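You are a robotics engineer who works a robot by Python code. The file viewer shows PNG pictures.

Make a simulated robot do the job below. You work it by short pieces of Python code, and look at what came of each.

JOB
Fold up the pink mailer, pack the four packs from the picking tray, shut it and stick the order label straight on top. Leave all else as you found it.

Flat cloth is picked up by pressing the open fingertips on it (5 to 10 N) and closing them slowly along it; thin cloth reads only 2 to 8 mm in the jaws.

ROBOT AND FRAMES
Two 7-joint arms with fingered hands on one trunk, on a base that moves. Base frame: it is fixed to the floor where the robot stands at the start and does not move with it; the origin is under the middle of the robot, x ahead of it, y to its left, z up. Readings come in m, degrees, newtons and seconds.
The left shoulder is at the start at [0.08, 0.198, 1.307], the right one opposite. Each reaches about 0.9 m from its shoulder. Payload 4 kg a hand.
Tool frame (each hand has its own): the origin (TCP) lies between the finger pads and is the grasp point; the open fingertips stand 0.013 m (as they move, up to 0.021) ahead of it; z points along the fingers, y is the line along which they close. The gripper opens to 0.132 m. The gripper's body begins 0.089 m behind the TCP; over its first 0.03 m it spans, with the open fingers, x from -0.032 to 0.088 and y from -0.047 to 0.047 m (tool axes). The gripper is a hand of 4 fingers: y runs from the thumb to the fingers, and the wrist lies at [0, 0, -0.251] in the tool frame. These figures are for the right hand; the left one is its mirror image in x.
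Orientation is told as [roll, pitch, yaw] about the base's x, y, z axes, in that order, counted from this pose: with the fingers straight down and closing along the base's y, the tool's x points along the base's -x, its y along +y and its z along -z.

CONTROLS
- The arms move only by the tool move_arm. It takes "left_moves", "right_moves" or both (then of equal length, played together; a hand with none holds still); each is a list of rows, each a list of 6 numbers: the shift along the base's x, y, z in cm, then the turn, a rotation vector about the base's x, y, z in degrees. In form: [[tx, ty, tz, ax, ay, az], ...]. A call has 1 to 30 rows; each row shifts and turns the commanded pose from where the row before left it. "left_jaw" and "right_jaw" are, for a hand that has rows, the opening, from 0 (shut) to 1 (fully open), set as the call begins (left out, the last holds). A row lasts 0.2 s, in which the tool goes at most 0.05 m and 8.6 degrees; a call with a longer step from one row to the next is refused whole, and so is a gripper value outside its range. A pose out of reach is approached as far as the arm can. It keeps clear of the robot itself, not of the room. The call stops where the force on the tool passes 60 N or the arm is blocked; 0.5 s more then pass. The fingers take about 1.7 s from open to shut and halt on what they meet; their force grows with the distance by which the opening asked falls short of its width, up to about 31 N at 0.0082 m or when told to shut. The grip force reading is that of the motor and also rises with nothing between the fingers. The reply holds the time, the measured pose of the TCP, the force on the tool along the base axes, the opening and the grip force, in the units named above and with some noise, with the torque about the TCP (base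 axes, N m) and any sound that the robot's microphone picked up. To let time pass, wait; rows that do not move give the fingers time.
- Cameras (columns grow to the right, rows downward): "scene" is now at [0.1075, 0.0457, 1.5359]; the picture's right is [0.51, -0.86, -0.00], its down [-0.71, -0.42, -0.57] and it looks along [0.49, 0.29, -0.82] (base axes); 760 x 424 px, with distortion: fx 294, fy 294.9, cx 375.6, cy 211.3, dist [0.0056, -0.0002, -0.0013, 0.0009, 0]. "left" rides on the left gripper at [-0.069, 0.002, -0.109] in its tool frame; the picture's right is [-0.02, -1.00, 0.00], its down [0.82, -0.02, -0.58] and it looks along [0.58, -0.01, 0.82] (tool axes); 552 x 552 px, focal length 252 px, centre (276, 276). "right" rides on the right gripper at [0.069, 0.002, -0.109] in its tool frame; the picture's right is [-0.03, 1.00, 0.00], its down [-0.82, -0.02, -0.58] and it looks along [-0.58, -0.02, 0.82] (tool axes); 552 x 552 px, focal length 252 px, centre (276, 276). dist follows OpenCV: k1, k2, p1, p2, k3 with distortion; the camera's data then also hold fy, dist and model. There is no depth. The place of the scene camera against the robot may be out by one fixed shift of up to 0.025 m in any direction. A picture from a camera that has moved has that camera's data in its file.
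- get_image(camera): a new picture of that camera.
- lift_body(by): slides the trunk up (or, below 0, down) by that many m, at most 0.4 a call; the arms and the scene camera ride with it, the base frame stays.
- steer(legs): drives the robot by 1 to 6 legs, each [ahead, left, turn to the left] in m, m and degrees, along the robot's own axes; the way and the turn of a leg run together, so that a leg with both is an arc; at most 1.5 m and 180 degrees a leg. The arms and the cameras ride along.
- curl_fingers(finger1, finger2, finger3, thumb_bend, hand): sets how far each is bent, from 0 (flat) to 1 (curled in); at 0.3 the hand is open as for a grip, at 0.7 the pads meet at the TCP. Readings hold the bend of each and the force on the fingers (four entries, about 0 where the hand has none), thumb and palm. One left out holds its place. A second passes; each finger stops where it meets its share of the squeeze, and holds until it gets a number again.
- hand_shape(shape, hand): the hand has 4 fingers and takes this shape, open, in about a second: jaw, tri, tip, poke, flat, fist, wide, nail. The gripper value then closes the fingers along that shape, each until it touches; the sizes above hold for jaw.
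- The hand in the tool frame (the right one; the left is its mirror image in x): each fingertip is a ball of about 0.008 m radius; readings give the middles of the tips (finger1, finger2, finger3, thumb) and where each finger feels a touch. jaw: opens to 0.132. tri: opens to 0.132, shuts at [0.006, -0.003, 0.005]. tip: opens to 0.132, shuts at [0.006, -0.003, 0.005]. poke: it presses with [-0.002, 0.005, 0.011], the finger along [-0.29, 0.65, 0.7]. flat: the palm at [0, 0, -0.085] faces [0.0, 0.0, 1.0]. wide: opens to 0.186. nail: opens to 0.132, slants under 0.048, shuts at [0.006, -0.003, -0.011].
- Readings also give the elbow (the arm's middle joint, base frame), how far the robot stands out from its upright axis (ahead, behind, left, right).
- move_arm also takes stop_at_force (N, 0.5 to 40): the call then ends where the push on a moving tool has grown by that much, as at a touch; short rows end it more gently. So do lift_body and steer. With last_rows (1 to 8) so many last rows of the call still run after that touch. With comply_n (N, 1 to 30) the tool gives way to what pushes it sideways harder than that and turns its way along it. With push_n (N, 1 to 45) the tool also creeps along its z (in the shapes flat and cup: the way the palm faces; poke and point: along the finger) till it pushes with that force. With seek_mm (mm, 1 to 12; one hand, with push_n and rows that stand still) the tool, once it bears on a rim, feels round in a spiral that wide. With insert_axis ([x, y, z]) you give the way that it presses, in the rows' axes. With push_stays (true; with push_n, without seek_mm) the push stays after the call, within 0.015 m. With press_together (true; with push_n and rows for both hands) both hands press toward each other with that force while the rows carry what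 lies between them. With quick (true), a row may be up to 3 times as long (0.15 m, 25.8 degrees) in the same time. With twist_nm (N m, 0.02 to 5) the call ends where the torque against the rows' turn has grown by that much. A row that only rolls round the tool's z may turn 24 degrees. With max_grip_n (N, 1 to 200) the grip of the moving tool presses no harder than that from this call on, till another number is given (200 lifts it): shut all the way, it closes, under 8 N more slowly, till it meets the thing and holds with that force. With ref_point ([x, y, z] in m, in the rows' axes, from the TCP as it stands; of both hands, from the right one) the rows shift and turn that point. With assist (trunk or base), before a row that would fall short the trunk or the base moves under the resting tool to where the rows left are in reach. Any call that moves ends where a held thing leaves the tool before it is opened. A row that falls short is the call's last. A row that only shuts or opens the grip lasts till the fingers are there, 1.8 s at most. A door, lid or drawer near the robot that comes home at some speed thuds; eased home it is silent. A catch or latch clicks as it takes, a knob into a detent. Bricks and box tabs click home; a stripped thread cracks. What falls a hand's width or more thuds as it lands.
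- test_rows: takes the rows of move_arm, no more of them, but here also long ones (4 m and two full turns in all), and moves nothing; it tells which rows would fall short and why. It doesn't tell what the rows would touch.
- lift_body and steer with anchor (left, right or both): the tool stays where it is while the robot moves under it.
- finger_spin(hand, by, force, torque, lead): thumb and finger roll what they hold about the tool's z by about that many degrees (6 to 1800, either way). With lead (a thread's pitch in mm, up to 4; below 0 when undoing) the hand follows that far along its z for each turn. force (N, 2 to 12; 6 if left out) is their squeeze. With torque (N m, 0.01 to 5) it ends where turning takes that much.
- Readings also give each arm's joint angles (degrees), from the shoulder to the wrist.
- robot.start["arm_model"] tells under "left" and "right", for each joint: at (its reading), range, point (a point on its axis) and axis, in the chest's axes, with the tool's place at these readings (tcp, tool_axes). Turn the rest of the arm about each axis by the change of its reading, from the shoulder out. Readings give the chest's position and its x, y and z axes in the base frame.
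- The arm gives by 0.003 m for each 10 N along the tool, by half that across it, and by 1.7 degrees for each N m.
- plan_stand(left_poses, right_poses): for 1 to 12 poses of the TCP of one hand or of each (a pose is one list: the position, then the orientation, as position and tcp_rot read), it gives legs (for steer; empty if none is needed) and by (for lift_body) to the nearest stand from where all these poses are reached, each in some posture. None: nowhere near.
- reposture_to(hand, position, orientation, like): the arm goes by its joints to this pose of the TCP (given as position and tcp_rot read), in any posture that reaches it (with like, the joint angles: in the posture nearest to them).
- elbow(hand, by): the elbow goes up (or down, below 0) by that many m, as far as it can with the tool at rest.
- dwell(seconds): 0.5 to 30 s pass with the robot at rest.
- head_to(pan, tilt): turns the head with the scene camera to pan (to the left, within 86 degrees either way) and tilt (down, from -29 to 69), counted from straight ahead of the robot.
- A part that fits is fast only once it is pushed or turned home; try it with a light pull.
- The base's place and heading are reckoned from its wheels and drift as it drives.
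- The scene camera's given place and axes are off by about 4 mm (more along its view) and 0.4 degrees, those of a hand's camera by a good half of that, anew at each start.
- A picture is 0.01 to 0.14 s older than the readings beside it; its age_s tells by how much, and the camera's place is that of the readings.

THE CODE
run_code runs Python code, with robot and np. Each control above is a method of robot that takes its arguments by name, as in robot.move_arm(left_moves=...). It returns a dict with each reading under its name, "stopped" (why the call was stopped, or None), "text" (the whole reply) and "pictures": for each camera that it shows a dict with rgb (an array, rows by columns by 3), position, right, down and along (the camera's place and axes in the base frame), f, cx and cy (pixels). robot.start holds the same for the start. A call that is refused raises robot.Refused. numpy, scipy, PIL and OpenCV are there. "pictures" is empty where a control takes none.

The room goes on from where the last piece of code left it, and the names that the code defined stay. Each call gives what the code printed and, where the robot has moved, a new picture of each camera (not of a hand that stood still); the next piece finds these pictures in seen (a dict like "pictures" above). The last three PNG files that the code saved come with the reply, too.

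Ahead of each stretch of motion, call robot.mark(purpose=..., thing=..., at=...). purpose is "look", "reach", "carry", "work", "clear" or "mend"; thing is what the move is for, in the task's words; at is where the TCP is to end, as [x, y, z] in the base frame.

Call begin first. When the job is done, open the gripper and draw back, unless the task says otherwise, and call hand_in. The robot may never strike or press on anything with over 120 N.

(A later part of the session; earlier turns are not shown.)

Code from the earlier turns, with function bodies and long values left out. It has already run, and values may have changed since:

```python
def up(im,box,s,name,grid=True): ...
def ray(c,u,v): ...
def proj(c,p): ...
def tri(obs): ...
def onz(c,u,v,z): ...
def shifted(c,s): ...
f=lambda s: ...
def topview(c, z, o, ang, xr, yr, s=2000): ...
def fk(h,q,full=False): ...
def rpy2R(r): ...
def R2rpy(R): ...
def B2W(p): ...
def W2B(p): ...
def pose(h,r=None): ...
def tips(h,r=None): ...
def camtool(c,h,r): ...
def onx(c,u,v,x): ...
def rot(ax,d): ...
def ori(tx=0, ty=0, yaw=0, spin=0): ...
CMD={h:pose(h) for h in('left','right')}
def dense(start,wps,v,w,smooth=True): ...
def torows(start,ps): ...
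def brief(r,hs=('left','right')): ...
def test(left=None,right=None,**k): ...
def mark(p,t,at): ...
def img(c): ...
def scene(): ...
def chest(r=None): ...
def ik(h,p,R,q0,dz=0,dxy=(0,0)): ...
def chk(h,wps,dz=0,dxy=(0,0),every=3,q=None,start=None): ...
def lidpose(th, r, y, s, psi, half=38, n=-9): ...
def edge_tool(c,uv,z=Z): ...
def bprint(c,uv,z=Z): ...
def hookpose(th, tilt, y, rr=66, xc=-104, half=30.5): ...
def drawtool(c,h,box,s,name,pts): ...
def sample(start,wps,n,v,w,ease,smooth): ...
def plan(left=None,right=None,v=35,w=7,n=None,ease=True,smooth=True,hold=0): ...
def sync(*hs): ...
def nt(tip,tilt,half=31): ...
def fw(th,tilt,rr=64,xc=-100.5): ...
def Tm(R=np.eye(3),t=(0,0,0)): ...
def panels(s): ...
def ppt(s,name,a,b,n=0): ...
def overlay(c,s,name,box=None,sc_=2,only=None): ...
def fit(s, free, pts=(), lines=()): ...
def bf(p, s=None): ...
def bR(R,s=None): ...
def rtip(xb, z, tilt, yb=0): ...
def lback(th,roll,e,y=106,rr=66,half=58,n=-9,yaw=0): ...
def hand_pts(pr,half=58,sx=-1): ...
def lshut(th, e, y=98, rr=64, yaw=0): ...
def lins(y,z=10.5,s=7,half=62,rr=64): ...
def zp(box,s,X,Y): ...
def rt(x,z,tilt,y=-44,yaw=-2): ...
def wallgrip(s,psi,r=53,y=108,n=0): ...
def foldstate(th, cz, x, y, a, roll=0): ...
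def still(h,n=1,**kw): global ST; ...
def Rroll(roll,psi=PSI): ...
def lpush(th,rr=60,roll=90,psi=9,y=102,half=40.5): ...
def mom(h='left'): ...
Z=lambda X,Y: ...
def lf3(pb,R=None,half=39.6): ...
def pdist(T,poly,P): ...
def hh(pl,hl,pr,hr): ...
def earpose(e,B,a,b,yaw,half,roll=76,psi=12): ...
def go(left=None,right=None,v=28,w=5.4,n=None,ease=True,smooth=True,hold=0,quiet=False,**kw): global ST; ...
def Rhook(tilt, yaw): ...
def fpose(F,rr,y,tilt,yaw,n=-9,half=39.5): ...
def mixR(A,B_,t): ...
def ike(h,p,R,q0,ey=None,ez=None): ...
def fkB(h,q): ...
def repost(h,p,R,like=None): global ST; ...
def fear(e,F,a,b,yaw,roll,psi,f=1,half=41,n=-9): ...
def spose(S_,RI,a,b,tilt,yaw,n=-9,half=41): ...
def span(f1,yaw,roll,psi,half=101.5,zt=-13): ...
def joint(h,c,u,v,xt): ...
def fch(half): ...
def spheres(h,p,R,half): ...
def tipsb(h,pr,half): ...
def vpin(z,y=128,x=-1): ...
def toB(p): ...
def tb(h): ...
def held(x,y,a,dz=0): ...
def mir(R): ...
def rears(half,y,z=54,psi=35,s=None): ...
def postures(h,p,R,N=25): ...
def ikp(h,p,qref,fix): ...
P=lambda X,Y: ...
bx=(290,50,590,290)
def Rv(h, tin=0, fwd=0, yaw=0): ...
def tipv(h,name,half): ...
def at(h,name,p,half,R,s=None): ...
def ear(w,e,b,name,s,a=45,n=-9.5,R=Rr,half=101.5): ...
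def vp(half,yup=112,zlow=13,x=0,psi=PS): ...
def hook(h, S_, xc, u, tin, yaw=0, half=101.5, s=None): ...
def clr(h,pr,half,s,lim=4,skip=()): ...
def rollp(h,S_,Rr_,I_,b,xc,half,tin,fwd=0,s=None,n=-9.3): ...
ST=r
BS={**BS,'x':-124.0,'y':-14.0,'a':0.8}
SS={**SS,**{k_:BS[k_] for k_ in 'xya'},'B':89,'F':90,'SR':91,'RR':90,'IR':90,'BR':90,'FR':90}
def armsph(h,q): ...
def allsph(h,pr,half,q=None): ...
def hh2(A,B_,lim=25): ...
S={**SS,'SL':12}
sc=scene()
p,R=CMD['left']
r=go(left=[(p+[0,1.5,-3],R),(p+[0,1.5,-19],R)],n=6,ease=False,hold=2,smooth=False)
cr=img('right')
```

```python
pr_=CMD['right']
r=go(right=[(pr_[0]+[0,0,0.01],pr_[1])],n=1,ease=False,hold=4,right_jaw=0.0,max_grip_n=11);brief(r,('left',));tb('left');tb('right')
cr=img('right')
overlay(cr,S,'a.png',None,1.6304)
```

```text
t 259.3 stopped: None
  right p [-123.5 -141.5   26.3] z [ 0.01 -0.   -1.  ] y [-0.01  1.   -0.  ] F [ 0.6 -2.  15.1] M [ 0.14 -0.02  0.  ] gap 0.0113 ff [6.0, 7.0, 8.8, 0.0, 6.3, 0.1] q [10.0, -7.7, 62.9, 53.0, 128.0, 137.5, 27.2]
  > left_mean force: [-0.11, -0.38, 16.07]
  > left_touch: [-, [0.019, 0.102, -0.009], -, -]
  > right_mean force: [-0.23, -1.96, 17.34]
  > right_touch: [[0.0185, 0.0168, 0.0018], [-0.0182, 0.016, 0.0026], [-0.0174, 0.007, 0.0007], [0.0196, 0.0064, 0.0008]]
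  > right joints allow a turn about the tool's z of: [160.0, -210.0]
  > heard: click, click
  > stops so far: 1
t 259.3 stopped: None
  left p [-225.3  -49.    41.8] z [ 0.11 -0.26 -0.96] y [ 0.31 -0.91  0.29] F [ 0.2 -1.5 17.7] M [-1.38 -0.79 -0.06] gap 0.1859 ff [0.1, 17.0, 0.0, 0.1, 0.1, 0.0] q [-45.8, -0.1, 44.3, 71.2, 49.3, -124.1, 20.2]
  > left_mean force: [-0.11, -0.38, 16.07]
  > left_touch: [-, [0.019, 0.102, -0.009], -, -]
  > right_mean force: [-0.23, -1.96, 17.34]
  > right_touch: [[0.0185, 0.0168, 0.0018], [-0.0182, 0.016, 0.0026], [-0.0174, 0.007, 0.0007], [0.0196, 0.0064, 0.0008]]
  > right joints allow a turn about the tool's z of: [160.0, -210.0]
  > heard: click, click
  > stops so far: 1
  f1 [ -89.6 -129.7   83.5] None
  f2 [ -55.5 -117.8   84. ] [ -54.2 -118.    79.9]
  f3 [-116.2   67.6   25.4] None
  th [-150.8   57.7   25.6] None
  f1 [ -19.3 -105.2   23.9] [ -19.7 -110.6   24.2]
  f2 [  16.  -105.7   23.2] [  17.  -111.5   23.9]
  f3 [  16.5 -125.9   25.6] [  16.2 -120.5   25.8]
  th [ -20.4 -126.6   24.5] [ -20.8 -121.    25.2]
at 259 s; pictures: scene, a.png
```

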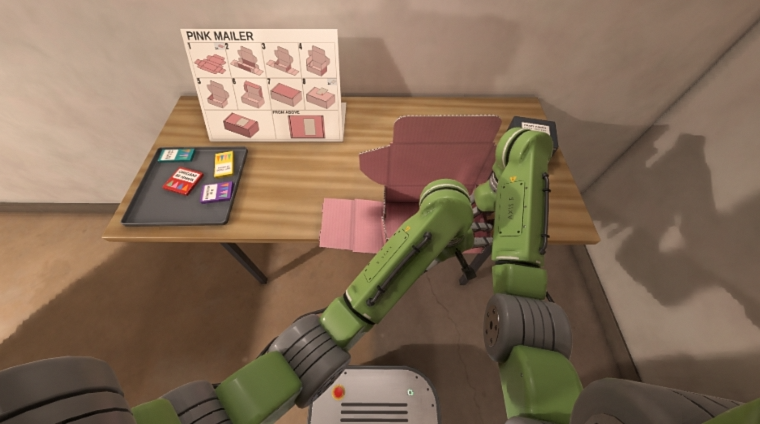

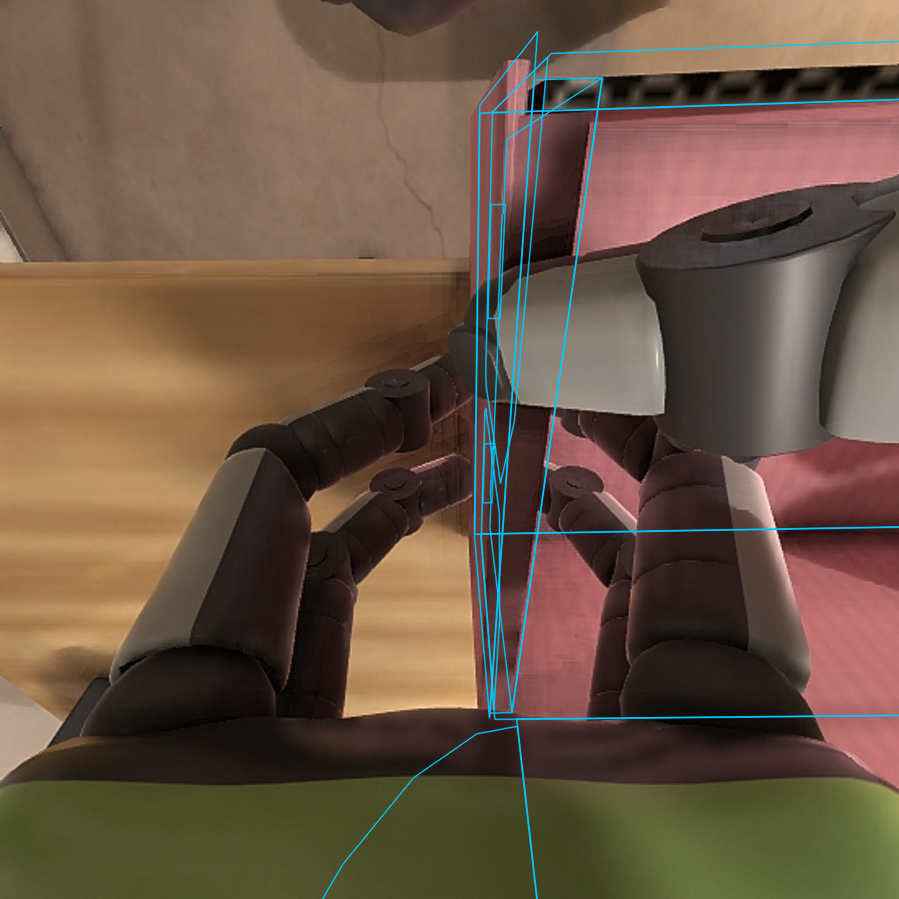

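```python
sc=scene()
for uv in((246,148),(226,224)): print('tray',W2B(onz(sc,*uv,0.825)).round(0))
SS={**SS,'SL':12,'B':89}
p,R=CMD['left']
H0=hook('left',12,-10,15,0,0)
WL=[(p+[0,2,34],R),(p+[5,60,62],R),(bf((-80,220,75)),mixR(R,H0[1],0.45)),(bf((-35,372,62)),mixR(R,H0[1],0.9)),(H0[0]+[0,20,14],H0[1]),(H0[0]+[0,16,0],H0[1])]
Rp=Rv('right',-3)
WR=[at('right','in',(0,-52,22),59,Rp),at('right','in',(2,-50,16),59,Rp),at('right','in',(2,-50,-1),59,Rp)]
q=ST['left_joint angles']
for pr in sample(CMD['left'],WL,18,30,6,False,True):
    q,ep,er,pp=ik('left',*pr,q);print(pr[0].round(0),q.round(0),round(ep),pp[3].round(0),tipsb('left',pr,101.5)['f2T'],tipsb('left',pr,101.5)['f3T'],clr('left',pr,101.5,SS,6))
print(clr('right',WR[0],59,SS,6))
t=test(left=WL,right=WR,v=32)
```

```text
tray [129. 517.  25.]
tray [-133.  507.   25.]
[-227.  -46.   62.] [ -46.    1.   49.   67.   54. -132.   26.] 0 [-449.  215.  201.] [ -56. -116.   98.] [-119.   72.   51.] {}
[-226.  -32.   81.] [ -44.   -1.   53.   67.   57. -137.   28.] 0 [-449.  221.  206.] [ -55. -101.  116.] [-118.   86.   70.] {}
[-223.    1.   93.] [ -41.   -6.   58.   70.   62. -142.   29.] 0 [-454.  237.  207.] [-51. -69. 128.] [-114.  118.   82.] {}
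[-221.   29.   94.] [ -38.  -10.   61.   71.   65. -145.   27.] 0 [-459.  251.  206.] [-50. -42. 128.] [-110.  147.   84.] {}
[-219.   57.   92.] [ -35.  -13.   63.   73.   67. -148.   25.] 0 [-465.  263.  204.] [-49. -15. 125.] [-106.  175.   83.] {}
[-217.   86.   89.] [ -31.  -16.   65.   74.   70. -150.   23.] 0 [-470.  274.  203.] [-49.  12. 121.] [-101.  205.   82.] {}
[-215.  115.   86.] [ -27.  -19.   66.   75.   72. -153.   20.] 0 [-476.  285.  201.] [-48.  40. 116.] [-97. 234.  80.] {}
[-213.  145.   82.] [ -23.  -21.   66.   77.   74. -155.   17.] 0 [-481.  294.  200.] [-48.  68. 111.] [-92. 264.  78.] {}
[-210.  174.   78.] [ -19.  -23.   67.   77.   76. -157.   14.] 0 [-485.  301.  198.] [-47.  96. 105.] [-87. 293.  76.] {}
[-207.  203.   75.] [ -15.  -24.   67.   78.   77. -160.   10.] 0 [-487.  308.  198.] [-45. 124. 101.] [-81. 322.  75.] {}
[-203.  232.   73.] [ -11.  -24.   67.   77.   79. -162.    6.] 0 [-486.  313.  198.] [-43. 152.  97.] [-73. 351.  75.] {}
[-197.  264.   71.] [  -7.  -24.   68.   75.   79. -163.    1.] 0 [-483.  318.  201.] [-38. 182.  93.] [-64. 382.  75.] {}
[-189.  294.   70.] [  -2.  -23.   69.   73.   78. -163.   -6.] 0 [-477.  324.  203.] [-33. 211.  90.] [-53. 413.  75.] {}
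[-180.  323.   68.] [   1.  -20.   68.   71.   77. -163.  -11.] 0 [-468.  329.  204.] [-26. 239.  86.] [-41. 441.  75.] {}
[-170.  347.   64.] [   4.  -17.   65.   70.   76. -163.  -16.] 0 [-457.  334.  203.] [-18. 261.  80.] [-28. 464.  74.] {}
[-158.  365.   57.] [   6.  -12.   60.   70.   74. -162.  -21.] 0 [-444.  339.  198.] [ -9. 279.  71.] [-14. 482.  68.] {}
[-142.  380.   32.] [   7.   -5.   48.   72.   67. -155.  -30.] 0 [-431.  344.  184.] [  6. 293.  45.] [  4. 496.  44.] {}
[-139.  379.    5.] [   7.   -2.   40.   74.   60. -148.  -36.] 0 [-432.  343.  172.] [  8. 291.  17.] [  8. 494.  17.] {}
{}
19 rows: every row is in reach
left fingertips at the last pose, as now bent (base frame): [[0.229, 0.597, 0.816], [0.263, 0.609, 0.817], [0.193, 0.802, 0.817], [0.159, 0.789, 0.818]]
right fingertips at the last pose, as now bent (base frame): [[0.368, 0.245, 0.805], [0.401, 0.257, 0.804], [0.409, 0.238, 0.808], [0.374, 0.225, 0.807]]
at 259 s; pictures: scene
```

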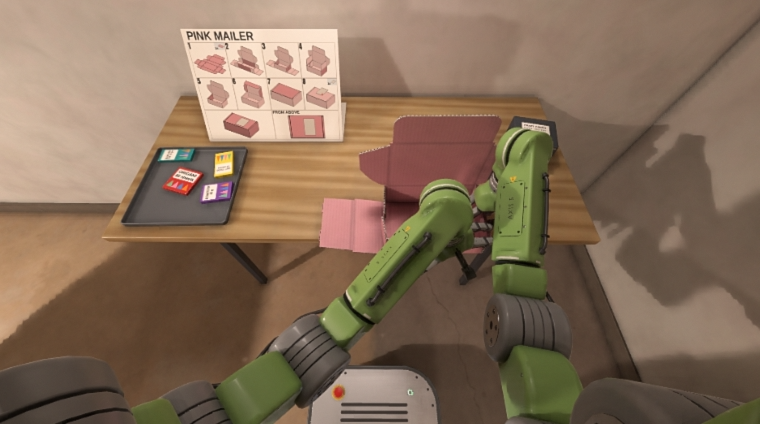

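```python
WL=[(p+[0,2,34],R),(p+[8,60,60],R),(bf((-68,220,68)),mixR(R,H0[1],0.3)),(bf((-28,370,52)),mixR(R,H0[1],0.8)),(H0[0]+[0,19,14],H0[1]),(H0[0]+[0,15,0],H0[1])]
WR=[(CMD['right'][0]+[0,2,9],CMD['right'][1])]+WR
bad=False
for pr in sample(CMD['left'],WL,24,30,6,False,True):
    c_=clr('left',pr,101.5,SS,4)
    if c_: print(pr[0].round(0),c_);bad=True
t=test(left=WL,right=WR,v=32)
if not bad and 'every row' in t['text']:
    mark('reach','left side wall of the mailer',WL[-1][0])
    r=go(left=WL,right=WR,v=32,right_jaw=102/186,max_grip_n=30);tb('left');tb('right')
    sc=scene();cl=img('left');cr=img('right')
    overlay(sc,SS,'a.png',bx,4);overlay(cl,SS,'b.png',None,1.6304);overlay(cr,SS,'c.png',None,1.6304)
```

```text
[-227.  -46.   56.] {'f2T|RR-': 4}
[-140.  381.   24.] {'f1T|IL-': 4}
18 rows: every row is in reach
left fingertips at the last pose, as now bent (base frame): [[0.229, 0.596, 0.817], [0.263, 0.608, 0.817], [0.194, 0.801, 0.817], [0.16, 0.788, 0.818]]
right fingertips at the last pose, as now bent (base frame): [[0.368, 0.245, 0.805], [0.402, 0.257, 0.804], [0.409, 0.238, 0.807], [0.374, 0.225, 0.807]]
at 259 s; pictures: scene
```

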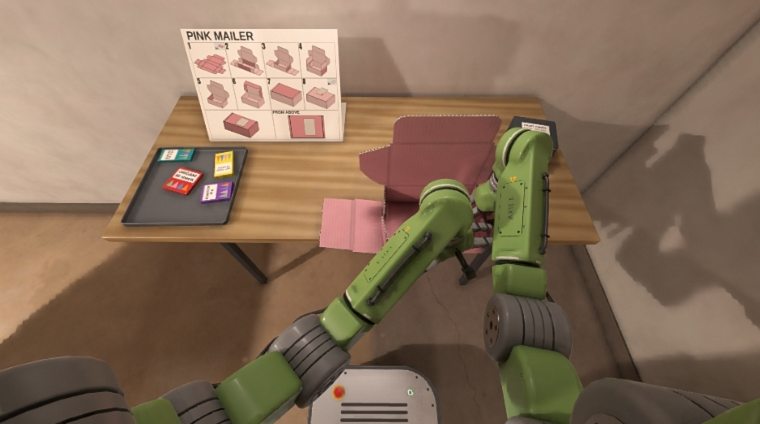

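```python
WL[3]=(bf((-28,375,52)),WL[3][1]);WL[4]=(H0[0]+[0,22,16],H0[1])
mark('reach','left side wall of the mailer',WL[-1][0])
r=go(left=WL,right=WR,v=32,right_jaw=102/186,max_grip_n=30);tb('left');tb('right')
sc=scene();cl=img('left');cr=img('right')
overlay(sc,SS,'a.png',bx,4);overlay(cl,SS,'b.png',None,1.6304);overlay(cr,SS,'c.png',None,1.6304)
```

```text
t 263.5 stopped: None
  left p [-136.7  378.6    4.1] z [-0.  0. -1.] y [ 0.01 -1.   -0.  ] F [ 0.1  0.2 -0.3] M [ 0.03  0.01 -0.01] gap 0.1859 ff [0.1, 0.1, 0.0, 0.0, 0.1, 0.0] q [6.9, -0.3, 35.9, 77.3, 60.7, -148.8, -35.5]
  right p [-119.1 -120.5   17.4] z [ 0.01 -0.02 -1.  ] y [-0.02  1.   -0.02] F [-3.3 -2.4 17.1] M [1.12 0.11 0.23] gap 0.1017 ff [10.2, 7.7, 0.1, 0.0, 0.0, 0.0] q [6.4, -7.3, 60.3, 53.9, 128.1, 135.5, 31.4]
  > right_touch: [[0.0205, 0.0625, 0.0134], [-0.0174, 0.0623, 0.0134], -, -]
  > left joints allow a turn about the tool's z of: [150.0, -230.0]
  > right joints allow a turn about the tool's z of: [160.0, -220.0]
  > stops so far: 1
  f1 [-25.8 289.7  17.1] None
  f2 [ 10.8 290.3  16. ] None
  f3 [ 11.2 493.7  16.9] None
  th [-24.6 495.2  18.2] None
  f1 [-14.5 -47.   11. ] [-17.3 -44.4   2.6]
  f2 [ 21.3 -47.5  11.8] [ 20.6 -44.4   2.8]
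  f3 [  21.  -164.5   12. ] None
  th [ -15.3 -165.9   13.6] None
at 264 s; pictures: scene, right, left, a.png, b.png, c.png
```

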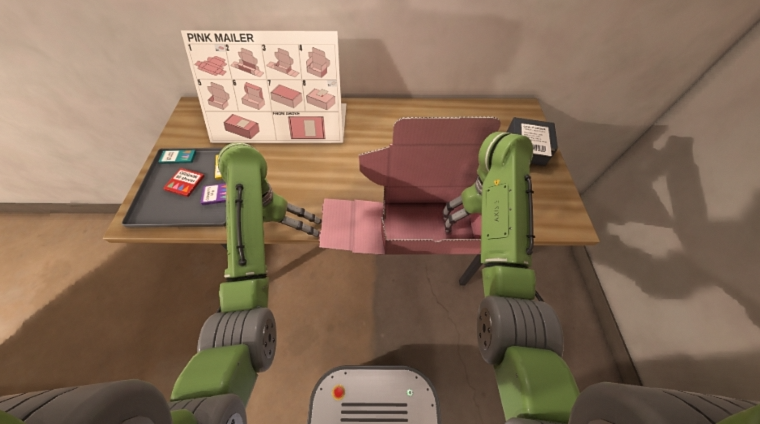

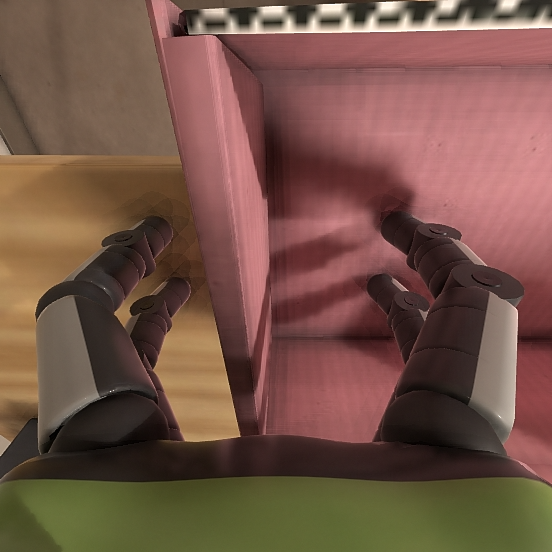

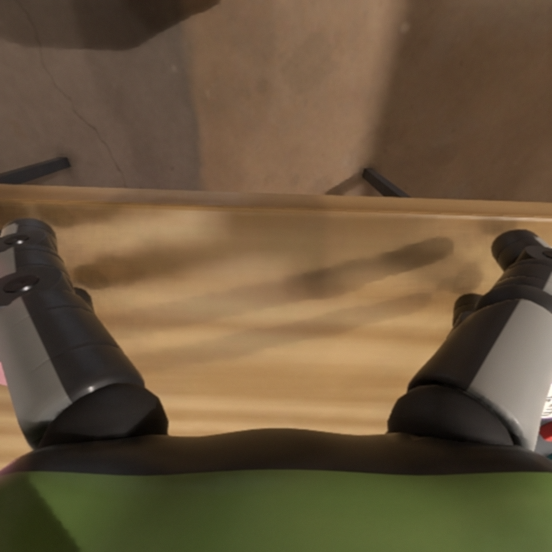

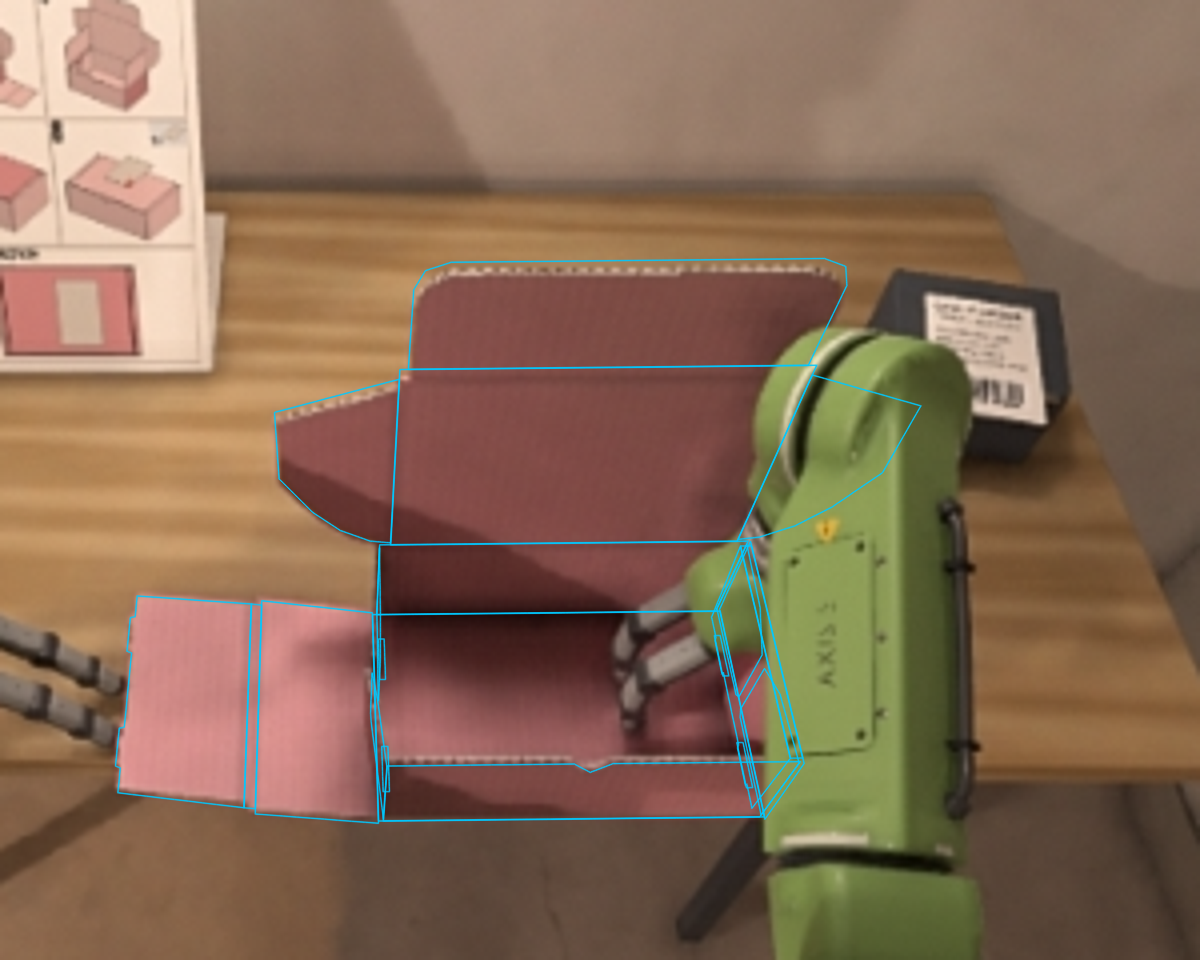

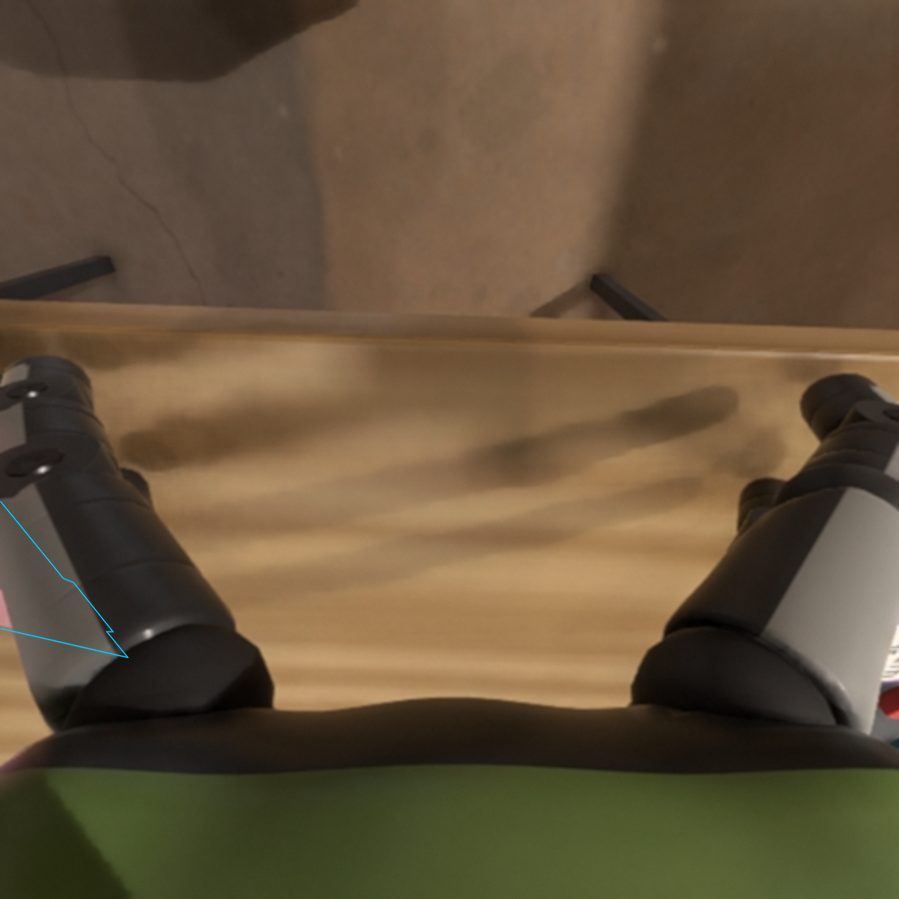

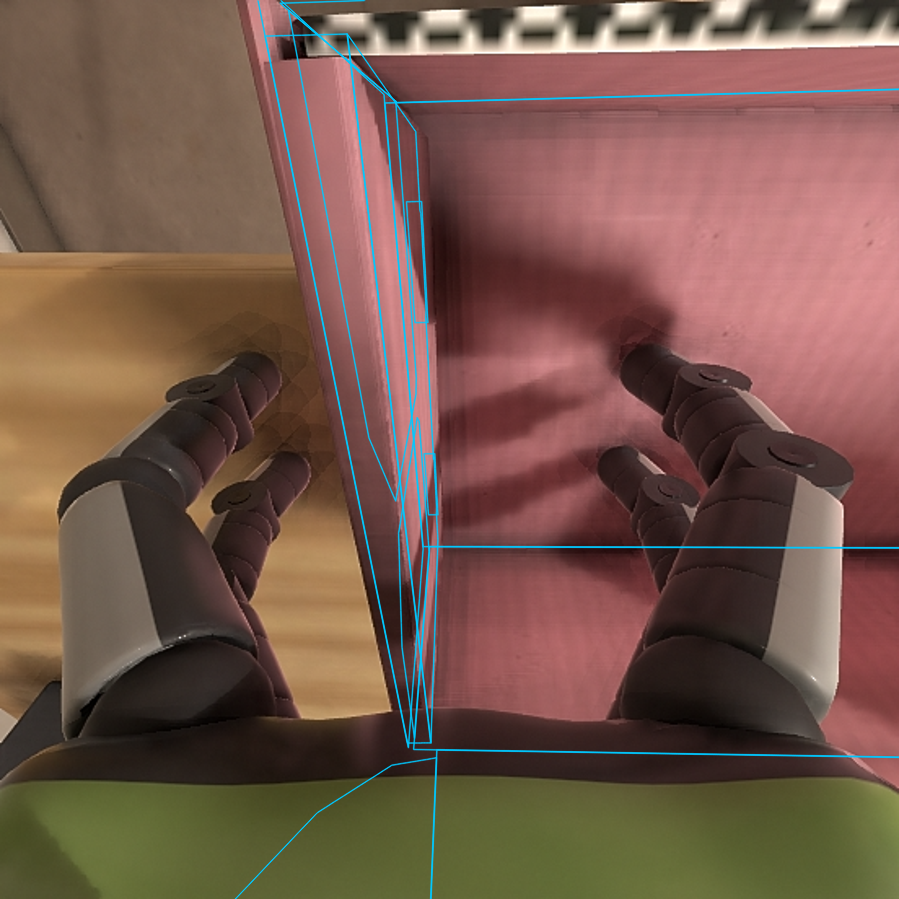

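```python
BS={**BS,'x':-122.0,'y':-14.3,'a':0.8};SS={**SS,**{k_:BS[k_] for k_ in 'xya'},'B':90,'F':90}
seq=[(13,-10,15,0),(22,-10,17,2),(32,-10,20,5),(42,-10,23,8),(53,-10,26,11)]
W=[hook('left',S_,xc,u,tn,0) for S_,xc,u,tn in seq]
bad=False
for (S_,*_),pr in zip(seq,W):
    c_=clr('left',pr,101.5,{**SS,'SL':S_},4);print(S_,pr[0].round(0),c_);bad|=any('table' in k_ for k_ in c_)
q=chk('left',W);t=test(left=W,v=18)
if not bad and 'every row' in t['text']:
    mark('work','left side wall of the mailer',W[-1][0])
    r=go(left=W,v=18);brief(r,('right',));tb('left')
    sc=scene();cl=img('left');S={**SS,'SL':50,'RL':3,'IL':3}
    overlay(sc,S,'a.png',bx,4);overlay(cl,S,'c.png',None,1.6304)
```

```text
13 [-137.  362.    7.] {'f1m|IL+': 2, 'f1d|IL-': -4, 'f2d|IL-': -2}
22 [-137.  352.   26.] {'f1m|IL-': 0, 'f1d|IL-': -3, 'f2m|IL-': 3, 'f2d|IL-': -2}
32 [-137.  335.   44.] {'f1m|IL-': -2, 'f1d|IL-': -3, 'f2m|IL-': 1, 'f2d|IL-': -2}
42 [-137.  314.   60.] {'f1m|IL-': -2, 'f1d|IL-': -3, 'f1T|IL-': 0, 'f2m|IL-': -1, 'f2d|IL-': -3, 'f2T|IL-': 0}
53 [-136.  292.   72.] {'f1d|IL-': 1, 'f1T|IL-': 0, 'f2d|IL-': 1, 'f2T|IL-': 0}
0 [-137.  358.   11.] [   5.   -1.   38.   76.   63. -150.  -32.]  elb [-430.  338.  174.] wr [-137.  361.  262.]
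3 [-137.  312.   61.] [   3.   -7.   57.   67.   78. -158.  -19.]  elb [-426.  334.  206.] wr [-137.  348.  310.]
4 [-136.  292.   72.] [   2.   -8.   60.   64.   81. -158.  -16.]  elb [-425.  331.  213.] wr [-137.  340.  318.]
9 rows: every row is in reach
left fingertips at the last pose, as now bent (base frame): [[0.259, 0.52, 0.903], [0.293, 0.533, 0.902], [0.225, 0.721, 0.865], [0.191, 0.709, 0.866]]
t 265.8 stopped: None
  left p [-134.5  294.1   70.3] z [ 0.   -0.19 -0.98] y [ 0.02 -0.98  0.19] F [-0.6  0.5  0. ] M [-0.03  0.   -0.02] gap 0.1854 ff [0.0, 0.3, 0.1, 0.0, 0.0, 0.1] q [1.7, -8.3, 60.7, 64.4, 80.9, -158.1, -16.5]
  > right_touch: [[0.019, 0.0624, 0.0141], [-0.0182, 0.0629, 0.0142], -, -]
  > left joints allow a turn about the tool's z of: [160.0, -210.0]
  > stops so far: 1
t 265.8 stopped: None
  right p [-118.9 -120.3   17.8] z [ 0.   -0.02 -1.  ] y [-0.02  1.   -0.02] F [-3.  -2.5 18.6] M [1.12 0.27 0.24] gap 0.1021 ff [12.9, 5.4, 0.1, 0.0, 0.0, 0.0] q [6.4, -7.1, 60.4, 53.7, 128.0, 135.7, 31.2]
  > right_touch: [[0.019, 0.0624, 0.0141], [-0.0182, 0.0629, 0.0142], -, -]
  > left joints allow a turn about the tool's z of: [160.0, -210.0]
  > stops so far: 1
  f1 [-25.9 211.9  99.4] None
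  f2 [ 10.3 210.4 101.5] None
  f3 [  9.7 410.3  63.7] None
  th [-26.2 411.7  64.6] None
at 266 s; pictures: scene, left, a.png, c.png
```

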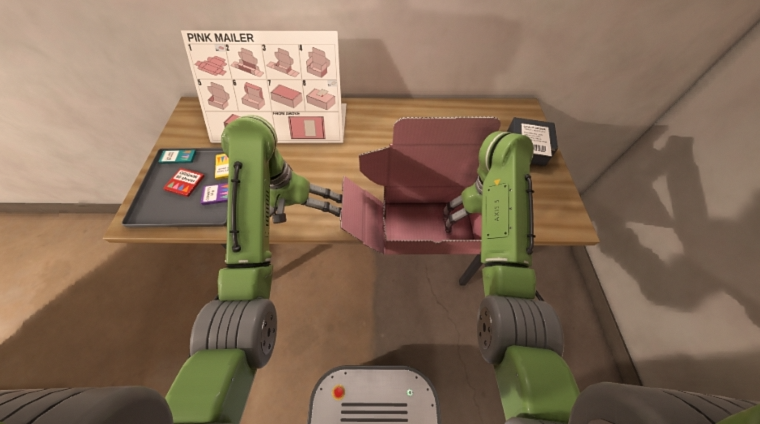

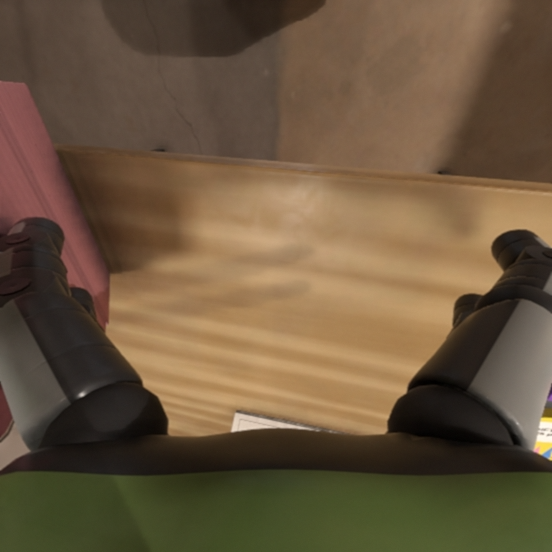

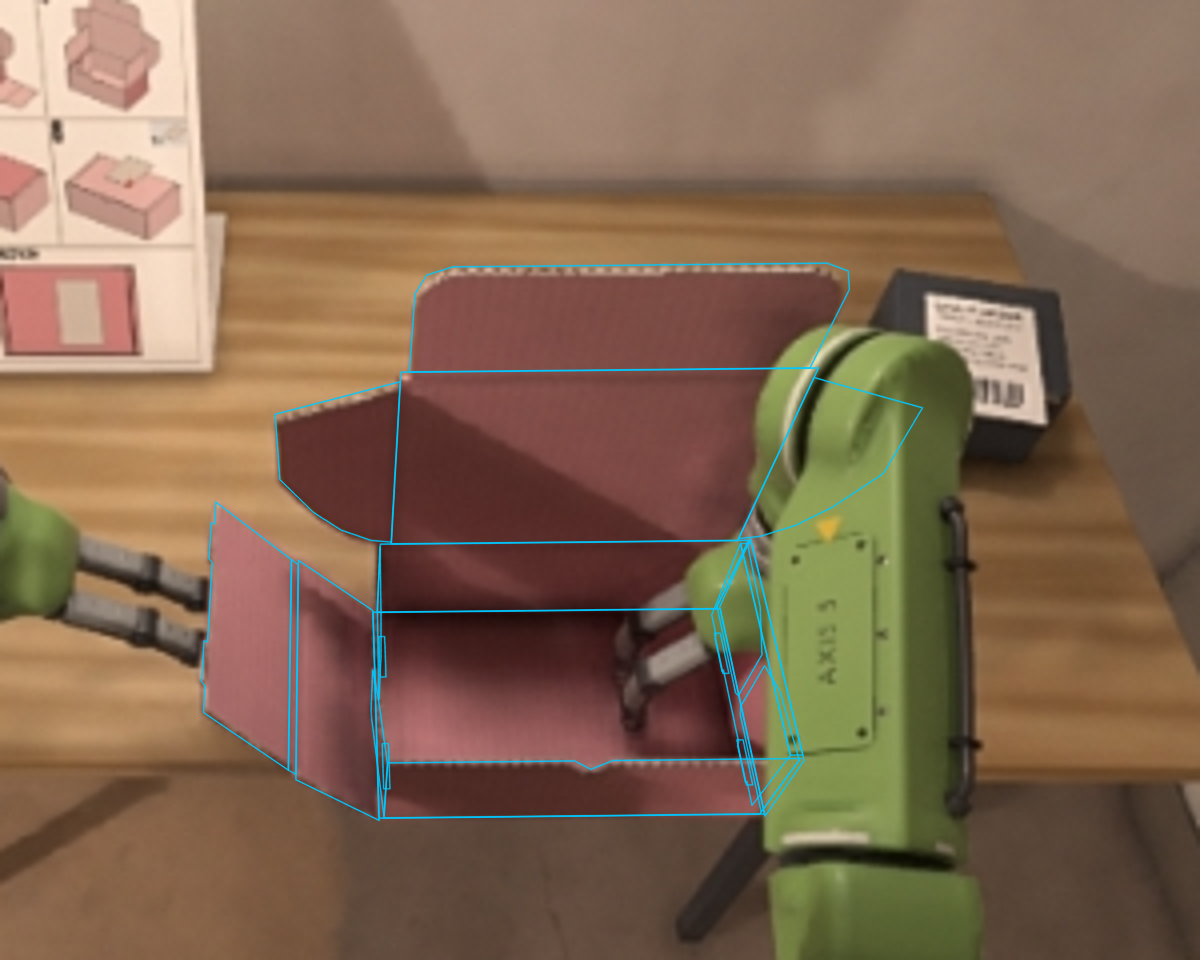

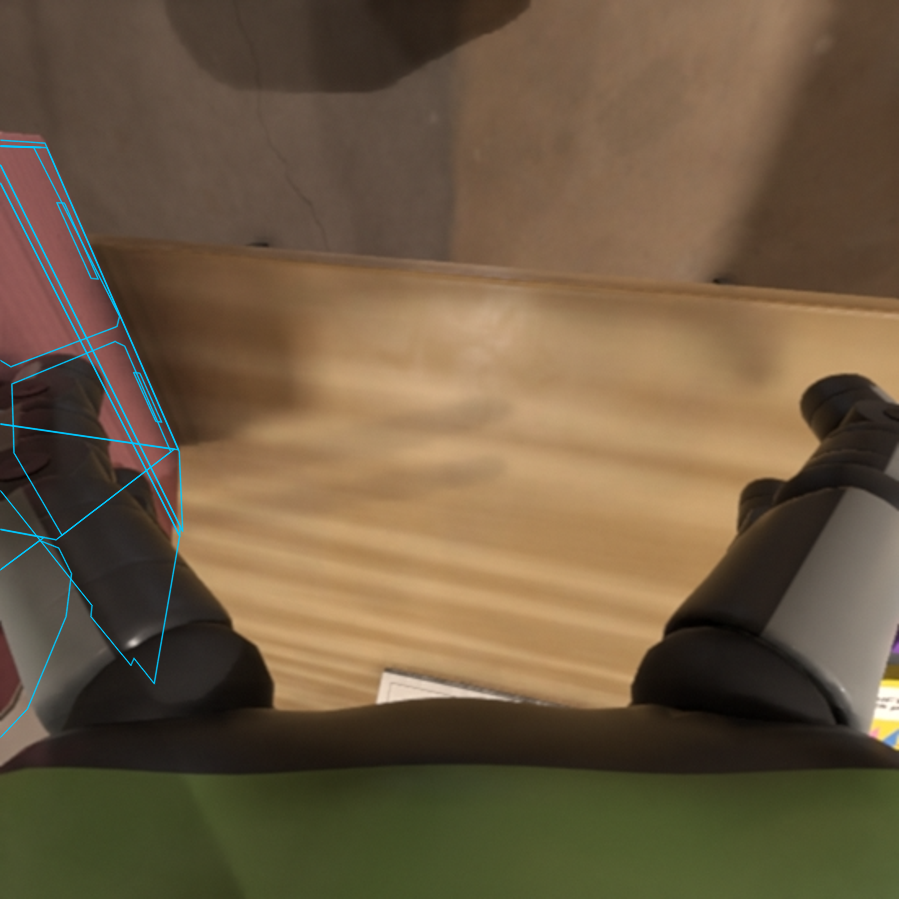

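```python
seq=[(56,4,4,50,-10,82,12,2),(62,5,5,49,-10,58,13,3),(68,5,5,48,-10,36,14,4)]
W=[rollp('left',*a_)[0] for a_ in seq]
t=test(left=W,n=7)
if 'every row' in t['text']:
    mark('work','left side wall of the mailer',W[-1][0])
    r=go(left=W,n=7,left_jaw=0.33);brief(r,('right',));tb('left');print(r['left_fingertips'])
    sc=scene();cl=img('left');S={**SS,'SL':70,'RL':5,'IL':5}
    overlay(sc,S,'a.png',bx,4);overlay(cl,S,'c.png',None,1.6304)
```

```text
7 rows: every row is in reach
left fingertips at the last pose, as now bent (base frame): [[0.29, 0.429, 0.954], [0.324, 0.44, 0.958], [0.26, 0.627, 0.91], [0.226, 0.615, 0.909]]
t 267.7 stopped: None
  left p [-132.5  194.8  121.1] z [ 0.07 -0.24 -0.97] y [-0.01 -0.97  0.24] F [ 0.2 -0.3  0. ] M [-0.03 -0.01  0.  ] gap 0.0815 ff [0.2, 0.4, 0.1, 0.0, 0.0, 0.0] q [-10.3, -10.6, 69.6, 62.3, 77.3, -151.6, -9.7]
  > right_touch: [[0.0188, 0.0632, 0.0131], [-0.018, 0.063, 0.0121], -, -]
  > left joints allow a turn about the tool's z of: [170.0, -200.0]
  > stops so far: 1
t 267.7 stopped: None
  right p [-119.  -120.3   17.5] z [ 0.   -0.02 -1.  ] y [-0.02  1.   -0.02] F [-3.2 -2.4 17.2] M [1.14 0.19 0.19] gap 0.1015 ff [12.9, 5.5, 0.1, 0.0, 0.0, 0.0] q [6.4, -6.5, 58.2, 55.4, 127.8, 136.0, 31.1]
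  > right_touch: [[0.0188, 0.0632, 0.0131], [-0.018, 0.063, 0.0121], -, -]
  > left joints allow a turn about the tool's z of: [170.0, -200.0]
  > stops so far: 1
  f1 [-25.7 167.7 124.9] None
  f2 [  9.9 166.7 126.3] None
  f3 [ 12.6 249.2 106.8] None
  th [-23.9 258.3 101.7] None
[[-0.0176, 0.0416, 0.0052], [0.018, 0.0422, 0.0063], [0.0191, -0.0426, 0.0055], [-0.0177, -0.052, 0.006]]
at 268 s; pictures: scene, left, a.png, c.png
```

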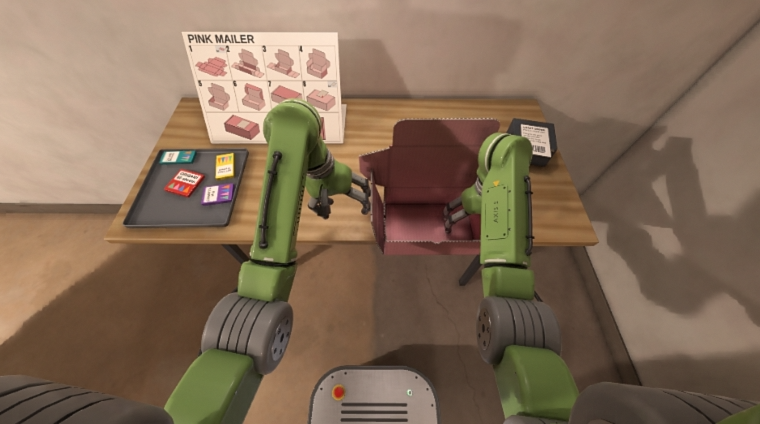

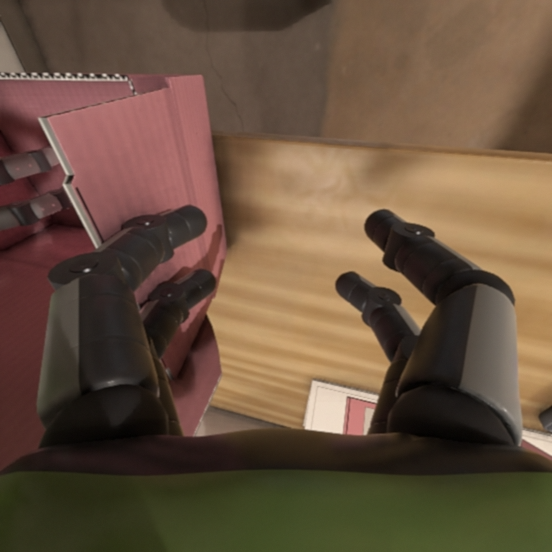

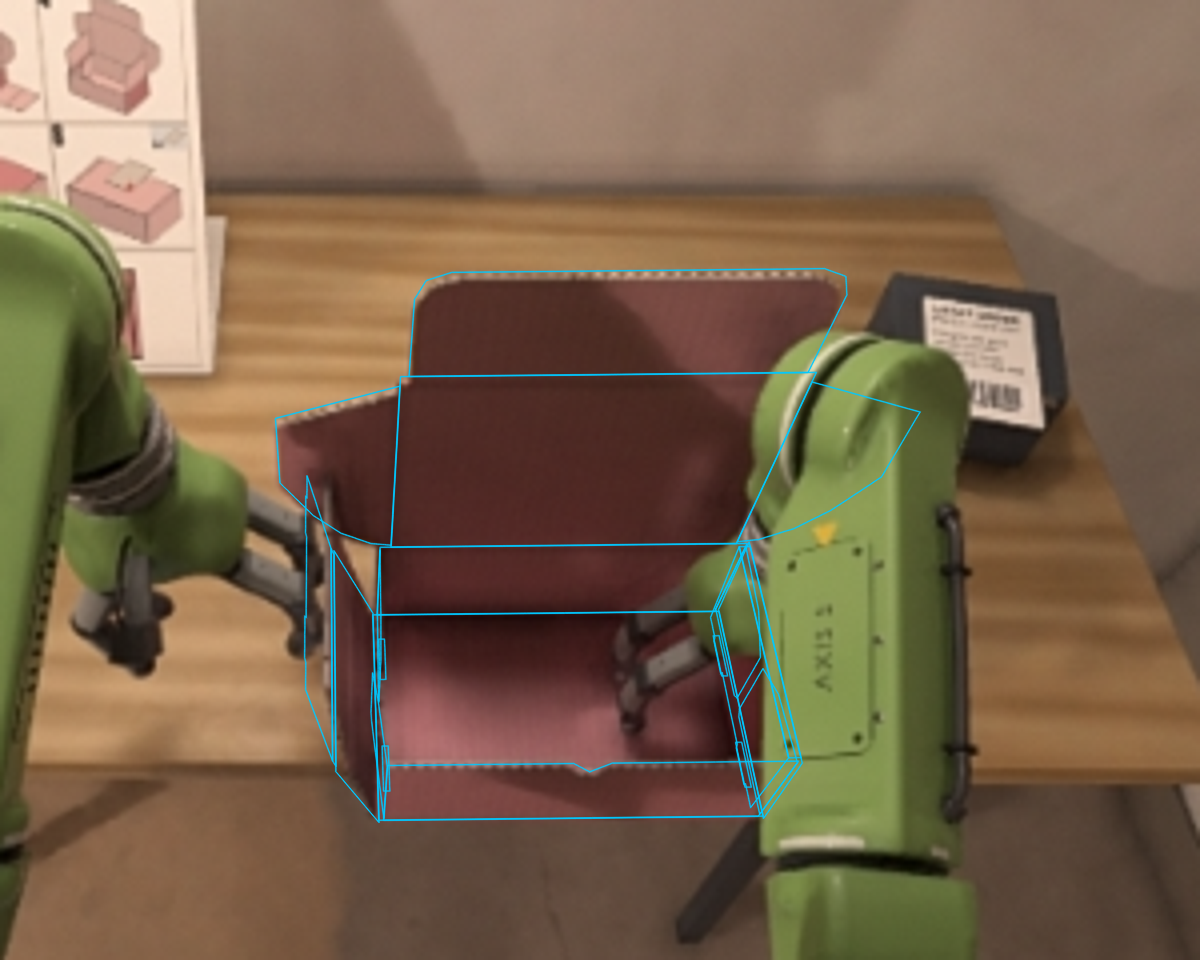

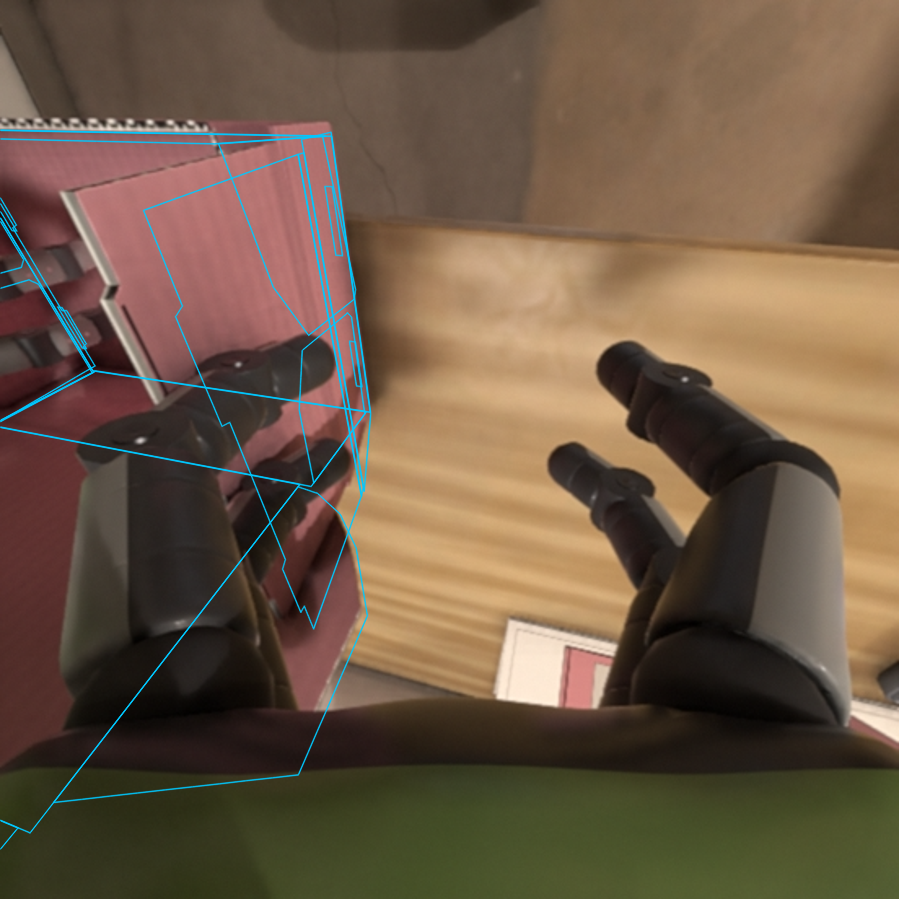

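```python
seq=[(78,6,6,48,-10,36,13,4),(86,8,8,48,-10,36,11,4),(92,16,16,48,-10,36,8,4),(92,24,22,48,-10,36,6,3)]
W=[rollp('left',*a_)[0] for a_ in seq]
t=test(left=W,n=8)
if 'every row' in t['text']:
    mark('work','left inner wall of the mailer',W[-1][0])
    r=go(left=W,n=8);brief(r,('right',));tb('left');print(r['left_fingertips'])
    sc=scene();cl=img('left');S={**SS,'SL':92,'RL':24,'IL':22,'FL':91,'BL':91}
    overlay(sc,S,'a.png',bx,4);overlay(cl,S,'c.png',None,1.6304)
```

```text
8 rows: every row is in reach
left fingertips at the last pose, as now bent (base frame): [[0.302, 0.401, 0.923], [0.336, 0.414, 0.924], [0.309, 0.488, 0.917], [0.275, 0.478, 0.914]]
t 270.1 stopped: None
  left p [-132.2  108.1  125.3] z [ 0.06 -0.1  -0.99] y [ 0.01 -0.99  0.1 ] F [0.3 1.7 1.8] M [-0.04  0.03 -0.08] gap 0.0597 ff [2.6, 0.1, 0.0, 0.1, 0.1, 0.0] q [-25.5, -1.0, 69.5, 49.8, 64.8, -148.6, -1.3]
  > left_touch: [[-0.0236, 0.0359, 0.0136], -, -, -]
  > right_touch: [[0.0195, 0.0622, 0.014], [-0.0187, 0.0631, 0.014], -, -]
  > left joints allow a turn about the tool's z of: [180.0, -190.0]
  > stops so far: 1
t 270.1 stopped: None
  right p [-119.6 -120.7   18.8] z [ 0.   -0.02 -1.  ] y [-0.02  1.   -0.02] F [-3.5 -2.2 19.4] M [1.13 0.27 0.24] gap 0.1022 ff [14.1, 4.5, 0.1, 0.0, 0.0, 0.1] q [6.4, -5.8, 56.4, 56.7, 127.5, 136.5, 30.6]
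  > left_touch: [[-0.0236, 0.0359, 0.0136], -, -, -]
  > right_touch: [[0.0195, 0.0622, 0.014], [-0.0187, 0.0631, 0.014], -, -]
  > left joints allow a turn about the tool's z of: [180.0, -190.0]
  > stops so far: 1
  f1 [-26.1  86.2 122.7] [-31.4  85.4 114.2]
  f2 [ 10.1  84.9 125.9] None
  f3 [  9.5 160.7 117.6] None
  th [-25.3 161.1 114.7] None
[[-0.0178, 0.0359, 0.0054], [0.0185, 0.0374, 0.0043], [0.0176, -0.0388, 0.0047], [-0.0173, -0.0394, 0.0057]]
at 270 s; pictures: scene, left, a.png, c.png
```

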